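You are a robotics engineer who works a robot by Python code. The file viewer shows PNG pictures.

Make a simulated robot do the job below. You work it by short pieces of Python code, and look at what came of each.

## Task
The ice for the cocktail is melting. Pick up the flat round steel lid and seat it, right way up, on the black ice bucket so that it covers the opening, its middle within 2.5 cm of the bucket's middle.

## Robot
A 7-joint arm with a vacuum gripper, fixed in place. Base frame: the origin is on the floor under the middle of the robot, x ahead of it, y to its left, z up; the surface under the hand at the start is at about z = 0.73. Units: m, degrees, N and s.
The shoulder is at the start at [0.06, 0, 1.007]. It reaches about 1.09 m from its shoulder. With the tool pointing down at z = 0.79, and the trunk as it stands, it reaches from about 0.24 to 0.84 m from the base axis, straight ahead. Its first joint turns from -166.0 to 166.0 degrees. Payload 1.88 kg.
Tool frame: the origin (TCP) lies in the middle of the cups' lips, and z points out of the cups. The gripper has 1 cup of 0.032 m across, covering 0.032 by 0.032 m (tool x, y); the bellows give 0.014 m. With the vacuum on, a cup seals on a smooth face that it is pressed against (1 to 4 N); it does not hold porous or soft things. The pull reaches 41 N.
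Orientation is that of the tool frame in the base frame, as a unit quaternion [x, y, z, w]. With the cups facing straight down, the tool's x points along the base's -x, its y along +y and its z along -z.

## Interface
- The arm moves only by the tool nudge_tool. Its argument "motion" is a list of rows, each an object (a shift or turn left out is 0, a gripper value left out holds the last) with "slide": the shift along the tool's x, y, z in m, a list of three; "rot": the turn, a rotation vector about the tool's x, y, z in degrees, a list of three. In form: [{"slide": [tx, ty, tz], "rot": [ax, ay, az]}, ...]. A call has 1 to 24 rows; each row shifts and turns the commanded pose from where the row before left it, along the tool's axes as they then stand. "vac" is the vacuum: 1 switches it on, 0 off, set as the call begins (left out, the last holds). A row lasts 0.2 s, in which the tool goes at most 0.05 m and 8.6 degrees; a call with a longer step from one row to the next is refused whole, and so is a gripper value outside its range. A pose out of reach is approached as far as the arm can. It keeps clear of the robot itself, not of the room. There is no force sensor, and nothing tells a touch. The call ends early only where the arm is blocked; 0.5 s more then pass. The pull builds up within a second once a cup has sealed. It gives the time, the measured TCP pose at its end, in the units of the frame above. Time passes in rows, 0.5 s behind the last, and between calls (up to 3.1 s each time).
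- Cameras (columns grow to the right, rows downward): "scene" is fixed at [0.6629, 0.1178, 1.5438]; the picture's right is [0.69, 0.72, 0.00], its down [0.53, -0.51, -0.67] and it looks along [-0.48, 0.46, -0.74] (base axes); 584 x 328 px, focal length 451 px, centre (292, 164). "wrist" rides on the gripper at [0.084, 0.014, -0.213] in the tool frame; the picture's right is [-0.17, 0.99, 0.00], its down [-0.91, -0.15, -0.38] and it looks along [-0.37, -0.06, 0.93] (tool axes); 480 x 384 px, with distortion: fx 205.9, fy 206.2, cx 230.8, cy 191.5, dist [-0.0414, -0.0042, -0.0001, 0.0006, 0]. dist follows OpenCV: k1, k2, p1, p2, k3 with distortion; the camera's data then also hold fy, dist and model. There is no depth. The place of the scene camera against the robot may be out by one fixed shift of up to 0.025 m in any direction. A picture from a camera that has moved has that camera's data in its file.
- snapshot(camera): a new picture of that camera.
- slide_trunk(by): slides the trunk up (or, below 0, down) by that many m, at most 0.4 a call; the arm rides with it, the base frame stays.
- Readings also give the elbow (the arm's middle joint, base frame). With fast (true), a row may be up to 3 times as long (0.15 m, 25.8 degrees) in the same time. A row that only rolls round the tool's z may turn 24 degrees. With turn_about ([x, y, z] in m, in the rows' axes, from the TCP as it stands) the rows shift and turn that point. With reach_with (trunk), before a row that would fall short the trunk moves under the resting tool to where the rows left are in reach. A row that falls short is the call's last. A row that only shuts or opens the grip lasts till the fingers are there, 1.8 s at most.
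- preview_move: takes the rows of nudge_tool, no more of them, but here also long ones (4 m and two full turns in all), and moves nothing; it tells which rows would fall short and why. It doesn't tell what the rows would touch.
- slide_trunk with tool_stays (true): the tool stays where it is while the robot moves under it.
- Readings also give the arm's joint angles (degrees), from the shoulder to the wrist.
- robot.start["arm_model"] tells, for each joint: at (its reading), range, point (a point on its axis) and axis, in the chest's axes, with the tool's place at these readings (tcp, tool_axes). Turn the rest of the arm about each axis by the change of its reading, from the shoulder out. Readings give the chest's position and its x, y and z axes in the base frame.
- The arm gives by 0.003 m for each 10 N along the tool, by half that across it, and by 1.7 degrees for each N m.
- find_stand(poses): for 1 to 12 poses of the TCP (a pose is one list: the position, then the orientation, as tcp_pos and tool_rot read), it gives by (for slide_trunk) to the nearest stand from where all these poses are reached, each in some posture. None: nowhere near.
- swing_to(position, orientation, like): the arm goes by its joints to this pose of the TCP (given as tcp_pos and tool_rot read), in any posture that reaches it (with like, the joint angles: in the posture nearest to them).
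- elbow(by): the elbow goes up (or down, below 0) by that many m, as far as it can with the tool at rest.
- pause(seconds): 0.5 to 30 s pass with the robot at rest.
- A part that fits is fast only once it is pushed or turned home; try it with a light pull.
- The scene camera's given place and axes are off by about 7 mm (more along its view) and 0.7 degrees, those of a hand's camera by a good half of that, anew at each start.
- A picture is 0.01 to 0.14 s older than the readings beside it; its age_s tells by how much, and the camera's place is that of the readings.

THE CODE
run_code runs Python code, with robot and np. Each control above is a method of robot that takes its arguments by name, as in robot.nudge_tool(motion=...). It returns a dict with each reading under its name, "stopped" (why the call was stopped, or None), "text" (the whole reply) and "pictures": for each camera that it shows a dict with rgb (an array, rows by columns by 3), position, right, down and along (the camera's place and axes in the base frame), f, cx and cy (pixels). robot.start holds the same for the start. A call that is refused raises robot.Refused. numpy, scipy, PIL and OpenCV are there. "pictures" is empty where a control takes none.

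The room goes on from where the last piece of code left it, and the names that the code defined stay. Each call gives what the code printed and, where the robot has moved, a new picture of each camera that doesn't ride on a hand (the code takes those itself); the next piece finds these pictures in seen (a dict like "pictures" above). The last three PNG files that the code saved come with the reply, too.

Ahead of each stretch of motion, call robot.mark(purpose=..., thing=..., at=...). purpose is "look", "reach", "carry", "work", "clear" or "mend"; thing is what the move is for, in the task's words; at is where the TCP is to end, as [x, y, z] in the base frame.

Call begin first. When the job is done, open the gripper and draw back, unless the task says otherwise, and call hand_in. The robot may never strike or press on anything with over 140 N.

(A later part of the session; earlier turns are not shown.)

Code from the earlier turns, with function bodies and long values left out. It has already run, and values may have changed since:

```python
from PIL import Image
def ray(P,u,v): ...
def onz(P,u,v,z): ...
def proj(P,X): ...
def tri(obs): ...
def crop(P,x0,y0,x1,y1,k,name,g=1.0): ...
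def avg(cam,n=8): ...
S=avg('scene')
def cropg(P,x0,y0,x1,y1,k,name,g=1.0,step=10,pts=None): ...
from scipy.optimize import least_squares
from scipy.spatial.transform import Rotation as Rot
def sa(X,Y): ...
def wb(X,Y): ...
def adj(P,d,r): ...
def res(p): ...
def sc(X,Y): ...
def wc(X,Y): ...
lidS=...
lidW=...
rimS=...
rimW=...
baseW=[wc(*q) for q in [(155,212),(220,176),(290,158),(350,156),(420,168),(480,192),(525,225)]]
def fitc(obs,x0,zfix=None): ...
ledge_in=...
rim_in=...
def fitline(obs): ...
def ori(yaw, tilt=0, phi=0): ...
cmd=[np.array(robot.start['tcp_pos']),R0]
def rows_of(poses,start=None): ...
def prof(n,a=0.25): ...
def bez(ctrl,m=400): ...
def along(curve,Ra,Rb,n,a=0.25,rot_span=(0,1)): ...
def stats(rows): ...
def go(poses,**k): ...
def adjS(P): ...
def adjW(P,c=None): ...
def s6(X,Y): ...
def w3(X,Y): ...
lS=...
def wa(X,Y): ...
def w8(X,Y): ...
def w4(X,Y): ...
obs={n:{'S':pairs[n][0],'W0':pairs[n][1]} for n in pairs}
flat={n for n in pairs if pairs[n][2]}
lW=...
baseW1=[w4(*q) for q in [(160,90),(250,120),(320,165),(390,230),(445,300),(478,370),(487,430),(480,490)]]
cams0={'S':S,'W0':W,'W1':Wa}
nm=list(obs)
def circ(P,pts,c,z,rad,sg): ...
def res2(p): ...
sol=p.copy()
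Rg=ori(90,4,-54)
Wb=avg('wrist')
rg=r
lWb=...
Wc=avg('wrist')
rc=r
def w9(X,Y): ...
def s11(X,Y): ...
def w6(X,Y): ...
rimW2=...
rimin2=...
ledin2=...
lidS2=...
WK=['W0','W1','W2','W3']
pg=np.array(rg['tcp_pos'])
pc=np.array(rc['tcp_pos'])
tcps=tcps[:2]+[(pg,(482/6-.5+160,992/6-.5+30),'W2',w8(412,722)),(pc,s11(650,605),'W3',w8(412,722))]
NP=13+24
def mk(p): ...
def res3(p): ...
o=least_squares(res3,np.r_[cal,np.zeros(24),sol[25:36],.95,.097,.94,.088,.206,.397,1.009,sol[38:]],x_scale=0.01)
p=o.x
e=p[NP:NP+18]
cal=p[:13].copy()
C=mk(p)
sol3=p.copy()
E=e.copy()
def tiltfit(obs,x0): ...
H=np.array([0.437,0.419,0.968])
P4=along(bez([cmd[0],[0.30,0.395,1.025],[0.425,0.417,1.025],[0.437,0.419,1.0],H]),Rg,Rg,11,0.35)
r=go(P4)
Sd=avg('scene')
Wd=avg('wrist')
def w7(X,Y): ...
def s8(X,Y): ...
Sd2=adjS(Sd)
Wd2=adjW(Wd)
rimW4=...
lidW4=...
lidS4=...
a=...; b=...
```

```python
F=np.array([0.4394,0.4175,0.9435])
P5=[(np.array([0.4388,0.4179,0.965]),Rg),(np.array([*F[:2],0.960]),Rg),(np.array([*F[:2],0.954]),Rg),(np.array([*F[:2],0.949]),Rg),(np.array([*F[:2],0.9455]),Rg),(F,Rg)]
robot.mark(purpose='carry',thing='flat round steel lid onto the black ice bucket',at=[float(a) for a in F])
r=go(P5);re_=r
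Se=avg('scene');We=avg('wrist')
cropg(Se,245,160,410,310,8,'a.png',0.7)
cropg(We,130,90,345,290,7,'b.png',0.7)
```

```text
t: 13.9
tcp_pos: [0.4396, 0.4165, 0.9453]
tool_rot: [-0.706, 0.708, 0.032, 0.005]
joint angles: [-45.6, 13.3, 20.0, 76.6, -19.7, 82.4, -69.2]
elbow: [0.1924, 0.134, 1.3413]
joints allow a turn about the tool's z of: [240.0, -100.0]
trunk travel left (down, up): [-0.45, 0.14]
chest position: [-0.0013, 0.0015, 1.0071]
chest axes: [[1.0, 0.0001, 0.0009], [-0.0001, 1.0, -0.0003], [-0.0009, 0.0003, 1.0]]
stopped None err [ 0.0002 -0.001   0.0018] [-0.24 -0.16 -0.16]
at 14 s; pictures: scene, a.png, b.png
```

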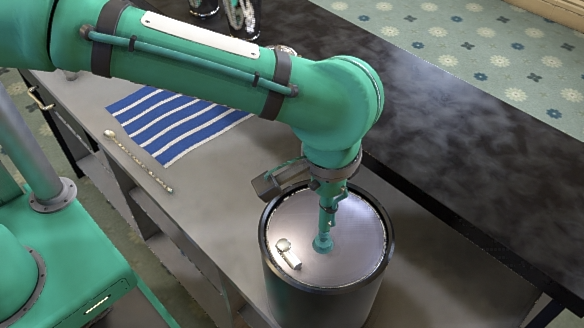

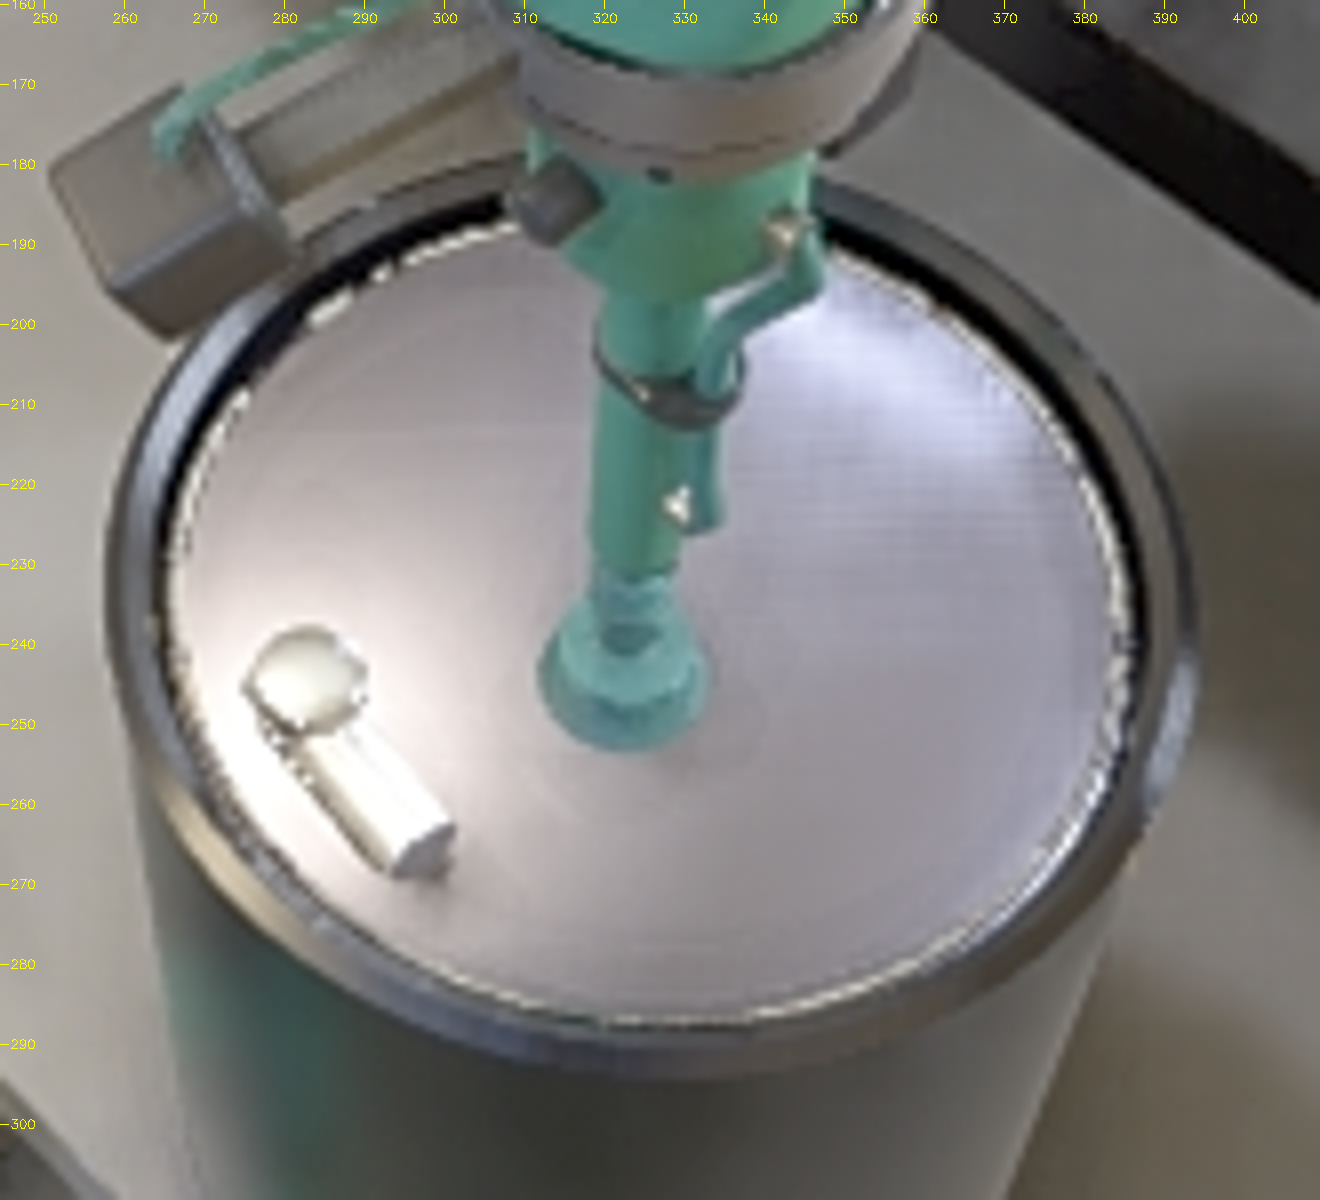

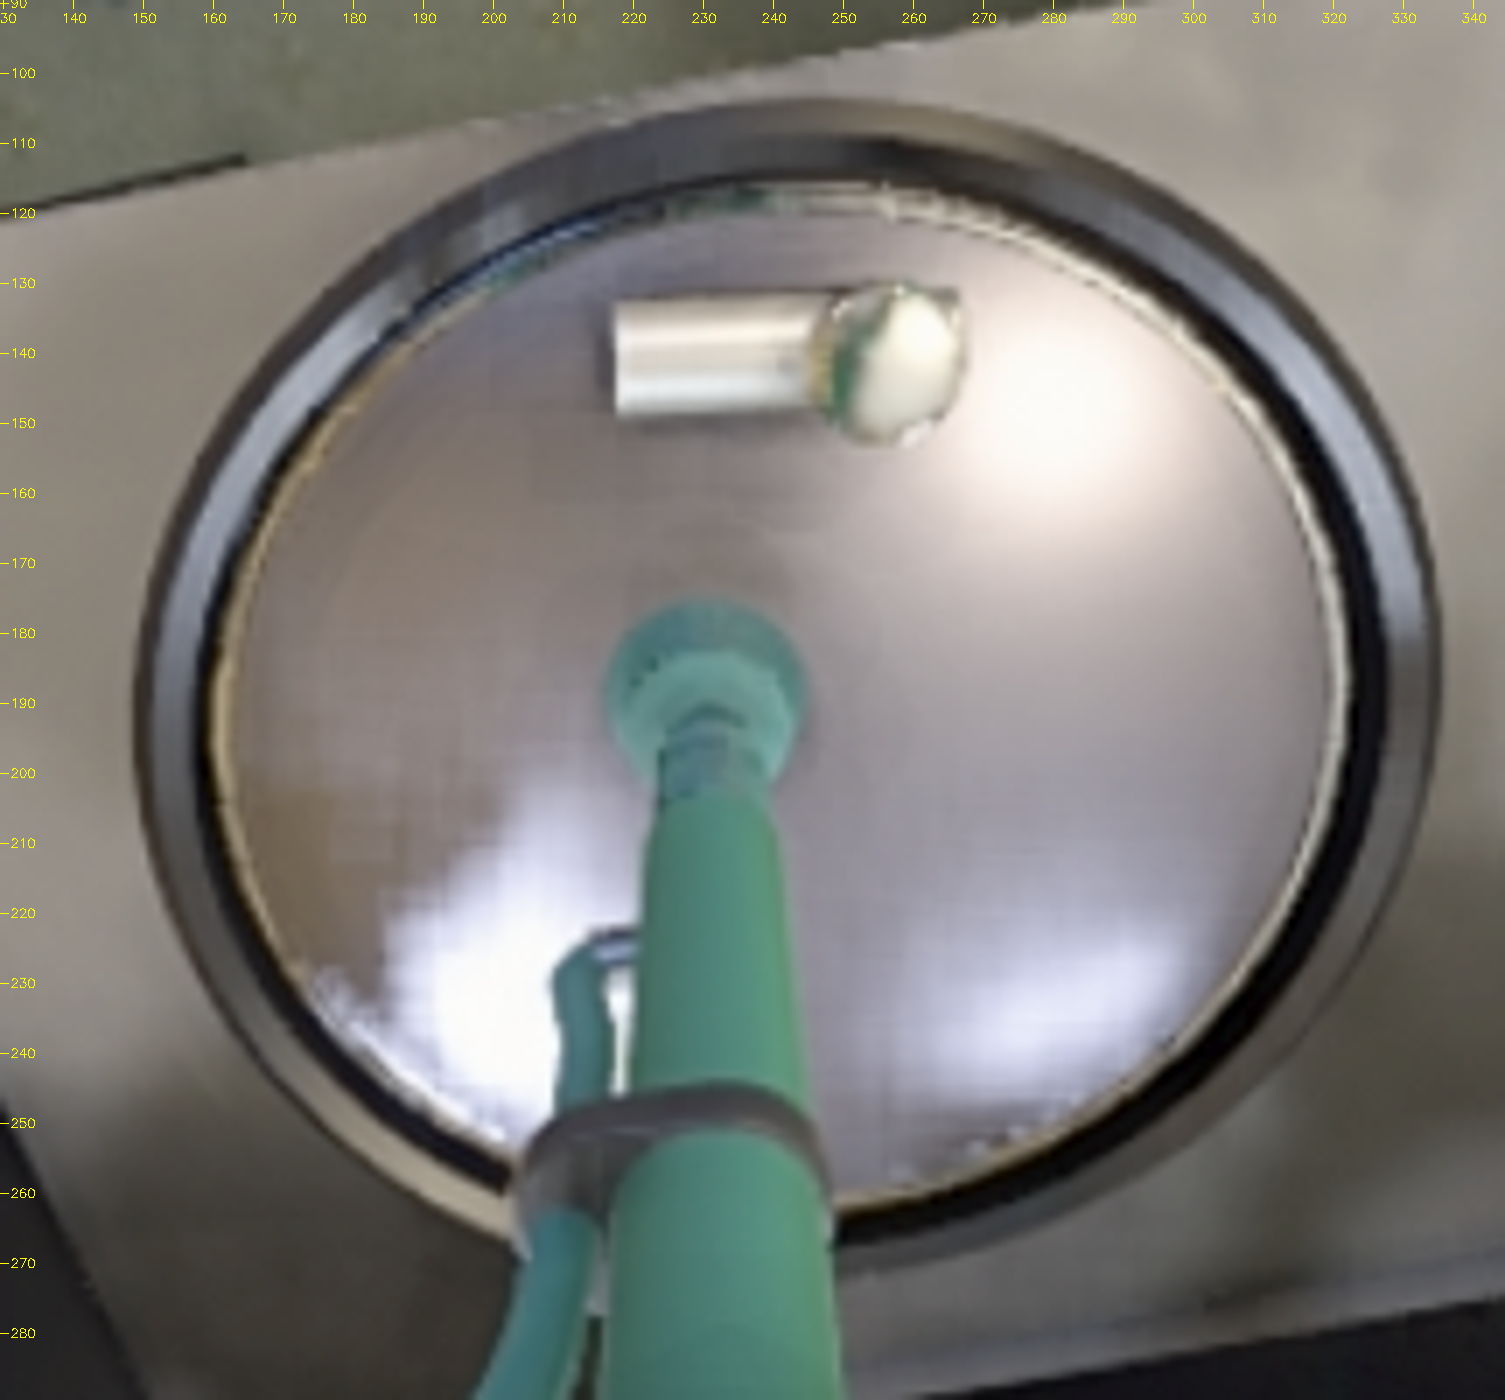

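```python
B=np.array([0.385,0.365,1.09])
P6=[(F,Rg)]*4+along(bez([F,F+[0,0,0.07],[0.425,0.40,1.06],B]),Rg,Rg,8,0.4)
print(stats(rows_of(P6)))
robot.mark(purpose='clear',thing='flat round steel lid',at=[float(a) for a in B])
r=go(P6,vac=0)
Sf=avg('scene');Wf=avg('wrist')
cropg(Sf,245,160,410,310,8,'a.png',0.7)
cropg(Wf,0,0,480,384,3,'b.png',0.7,20)
d=np.abs(Sf['rgb'].astype(int)-S['rgb'].astype(int)).sum(2)
Image.fromarray(np.clip(d*2,0,255).astype(np.uint8)).resize((1168,656)).save('d.png')
```

```text
(np.float64(0.036104129597097474), np.float64(3.975693351829396e-16))
t: 18.1
tcp_pos: [0.3855, 0.3644, 1.092]
tool_rot: [-0.706, 0.707, 0.036, 0.006]
joint angles: [-45.6, 2.7, 12.2, 79.4, -27.8, 102.5, -76.5]
elbow: [0.1264, 0.0705, 1.3877]
joints allow a turn about the tool's z of: [250.0, -90.0]
trunk travel left (down, up): [-0.45, 0.14]
chest position: [0.0001, 0.0008, 1.0063]
chest axes: [[1.0, 0.0, -0.0001], [0.0, 1.0, -0.0009], [0.0001, 0.0009, 1.0]]
stopped None err [ 0.0005 -0.0006  0.002 ] [ 0.17  0.08 -0.08]
at 18 s; pictures: scene, a.png, b.png, d.png
```

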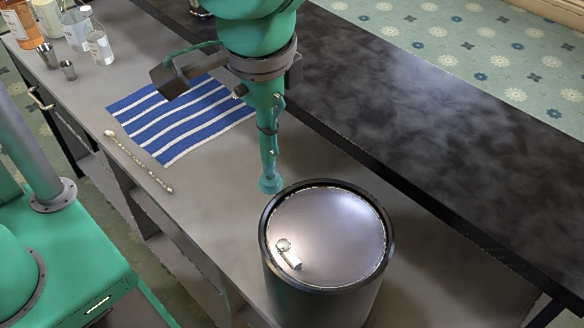

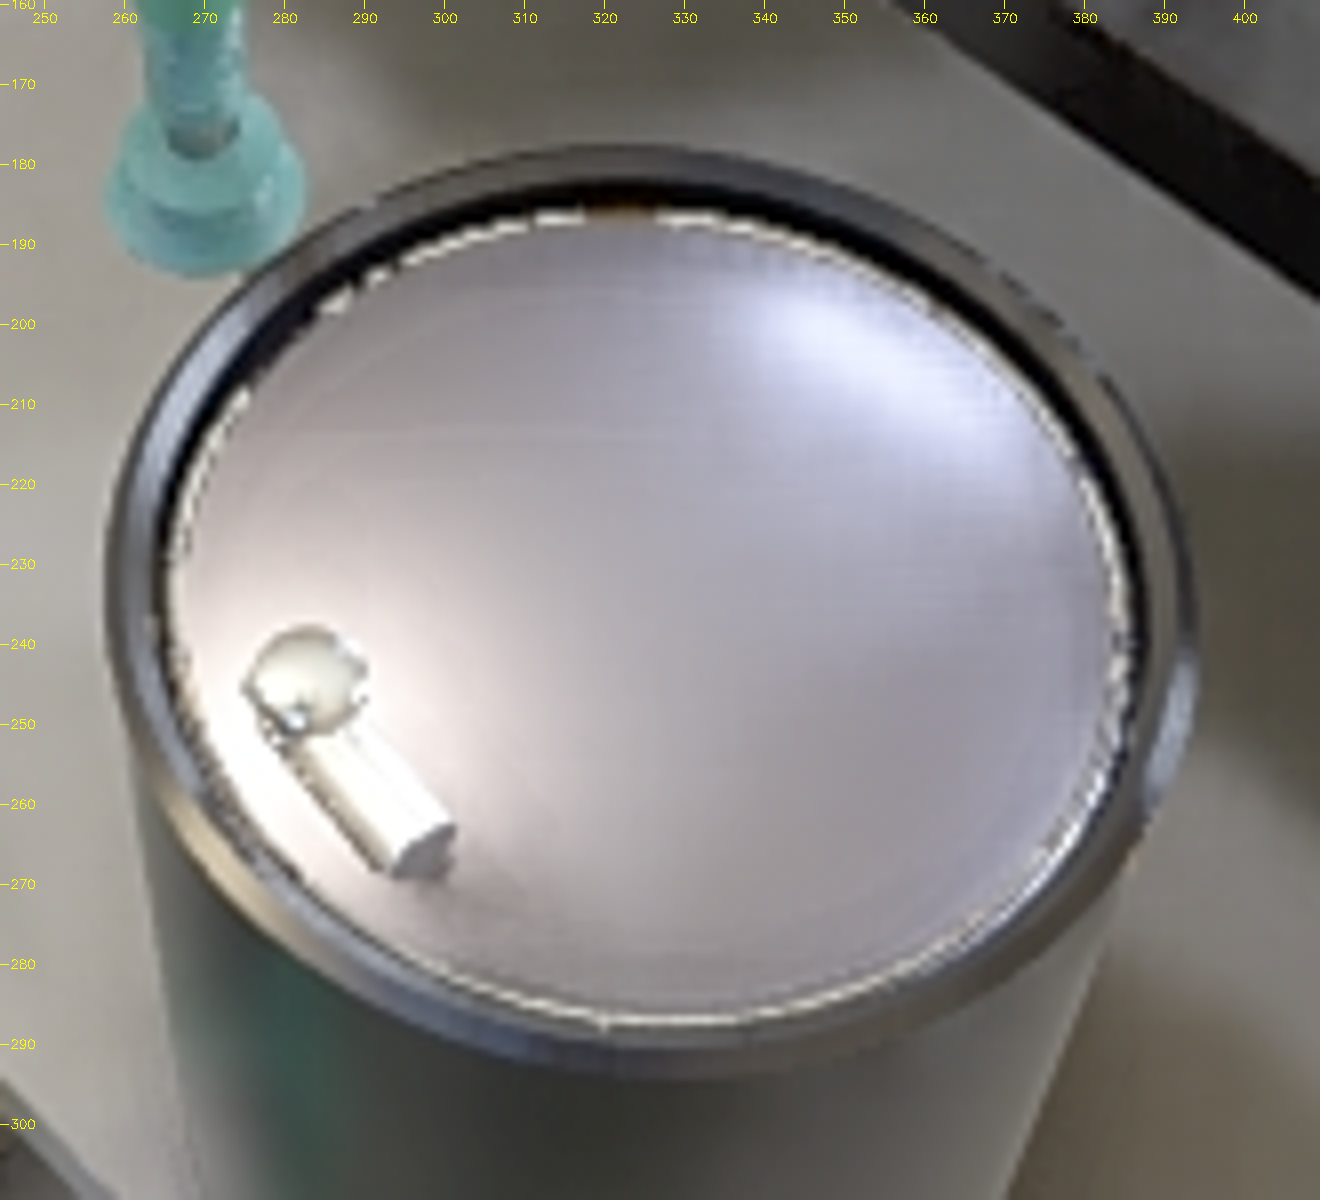

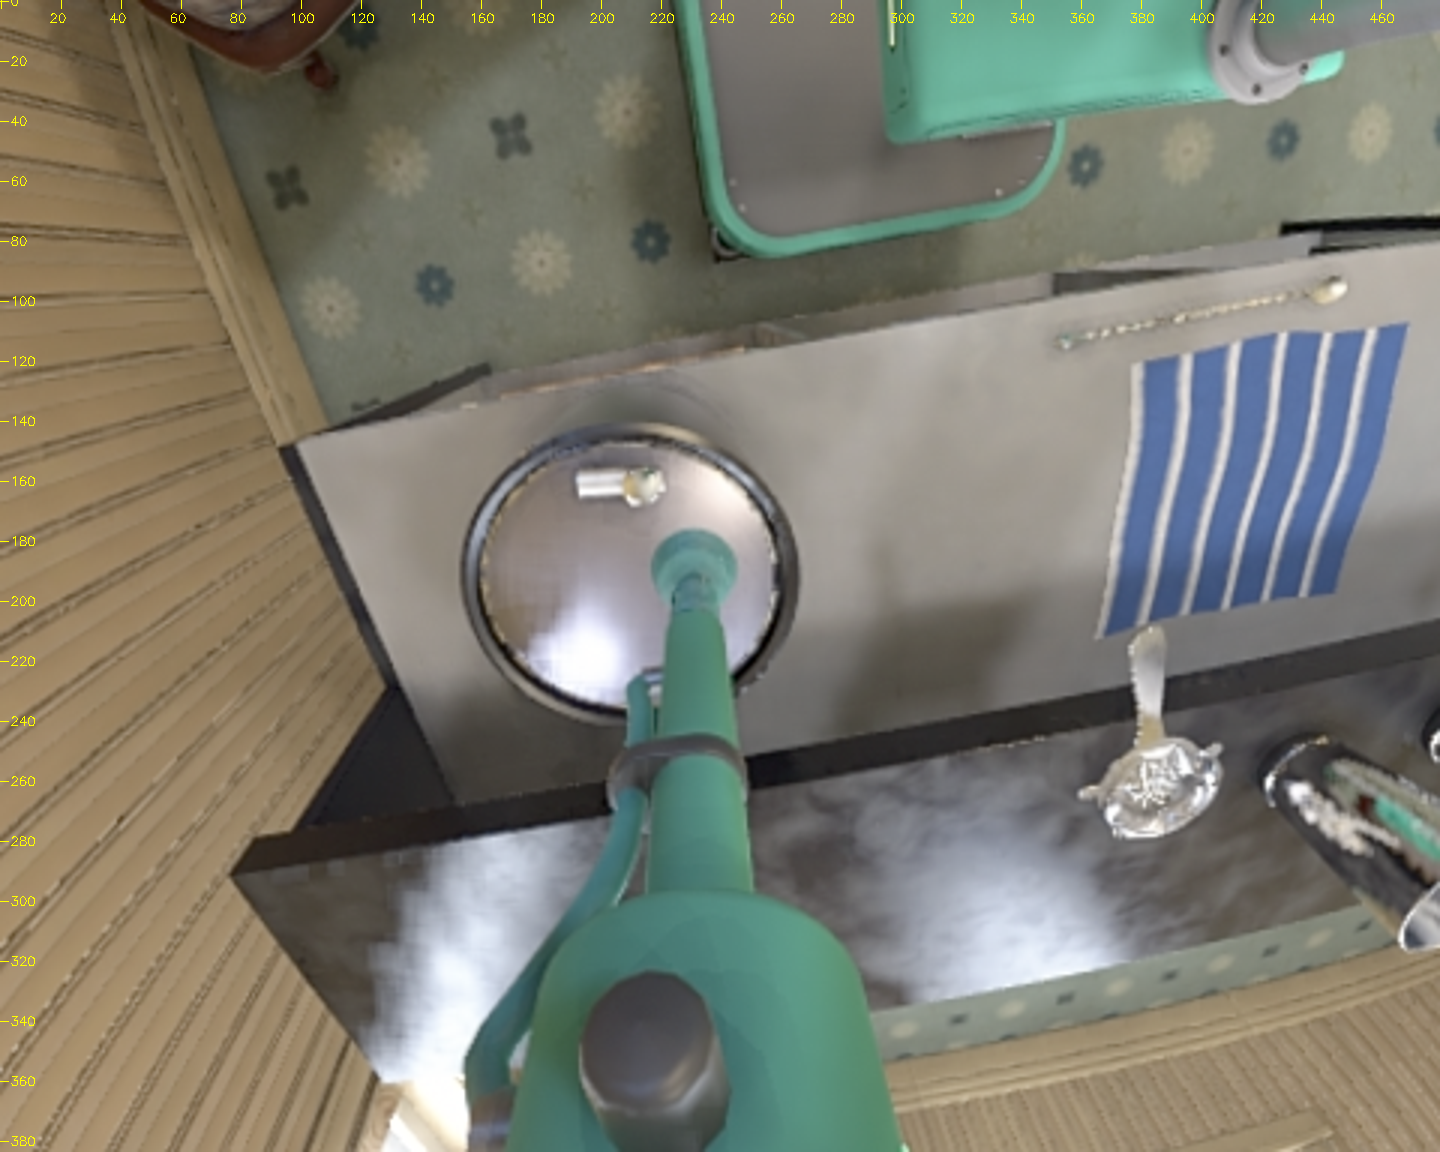

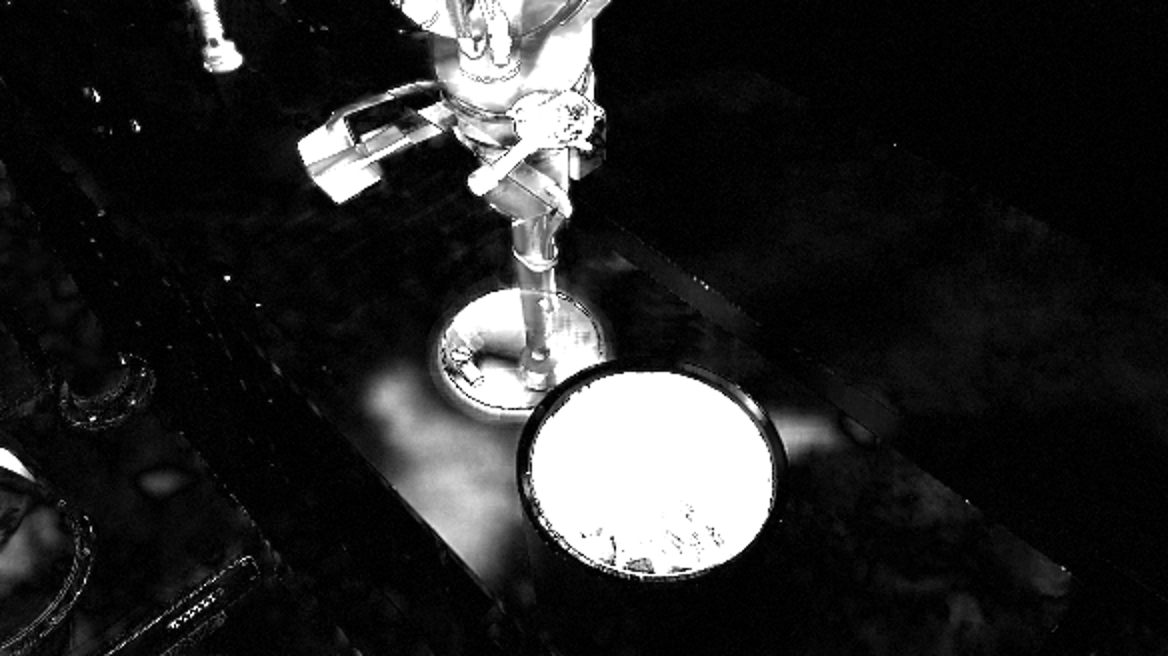

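```python
Sf2=adjS(Sf);Wf2=adjW(Wf)
lS5=[s8(*q) for q in [(166,600),(185,490),(240,390),(325,302),(430,243),(540,212),(680,208),(800,236),(930,298),(1040,398),(1105,505),(1131,640),(1120,750)]]
lW5=[w3(*q) for q in [(480,575),(497,510),(545,460),(610,436),(680,440),(735,472),(770,525),(778,590),(760,648),(490,635),(530,683),(590,706)]]
print('lid',tiltfit([(Sf2,lS5),(Wf2,lW5)],[.428,.437,.944]),'bucket',E[6:8].round(4))
X=sol3[NP+18:].reshape(-1,3)
print('strainer tip expected/seen',proj(Wf2,X[nm.index('tip')]).round(1),w3(1149,630),'prong',proj(Wf2,X[nm.index('pr1')]).round(1),w3(1219,748))
```

```text
lid (array([0.4281, 0.4344, 0.9454]), array([ 3.26, -1.24]), np.float64(0.0962), np.float64(0.0013)) bucket [0.4269 0.4376]
strainer tip expected/seen [[381.8 210.1]] (382.5, 209.5) prong [[406.  249.1]] (405.8333333333333, 248.83333333333334)
at 18 s; pictures: none, as the robot has not moved
```

Request:
hand_in()

```text
Handed in.
```

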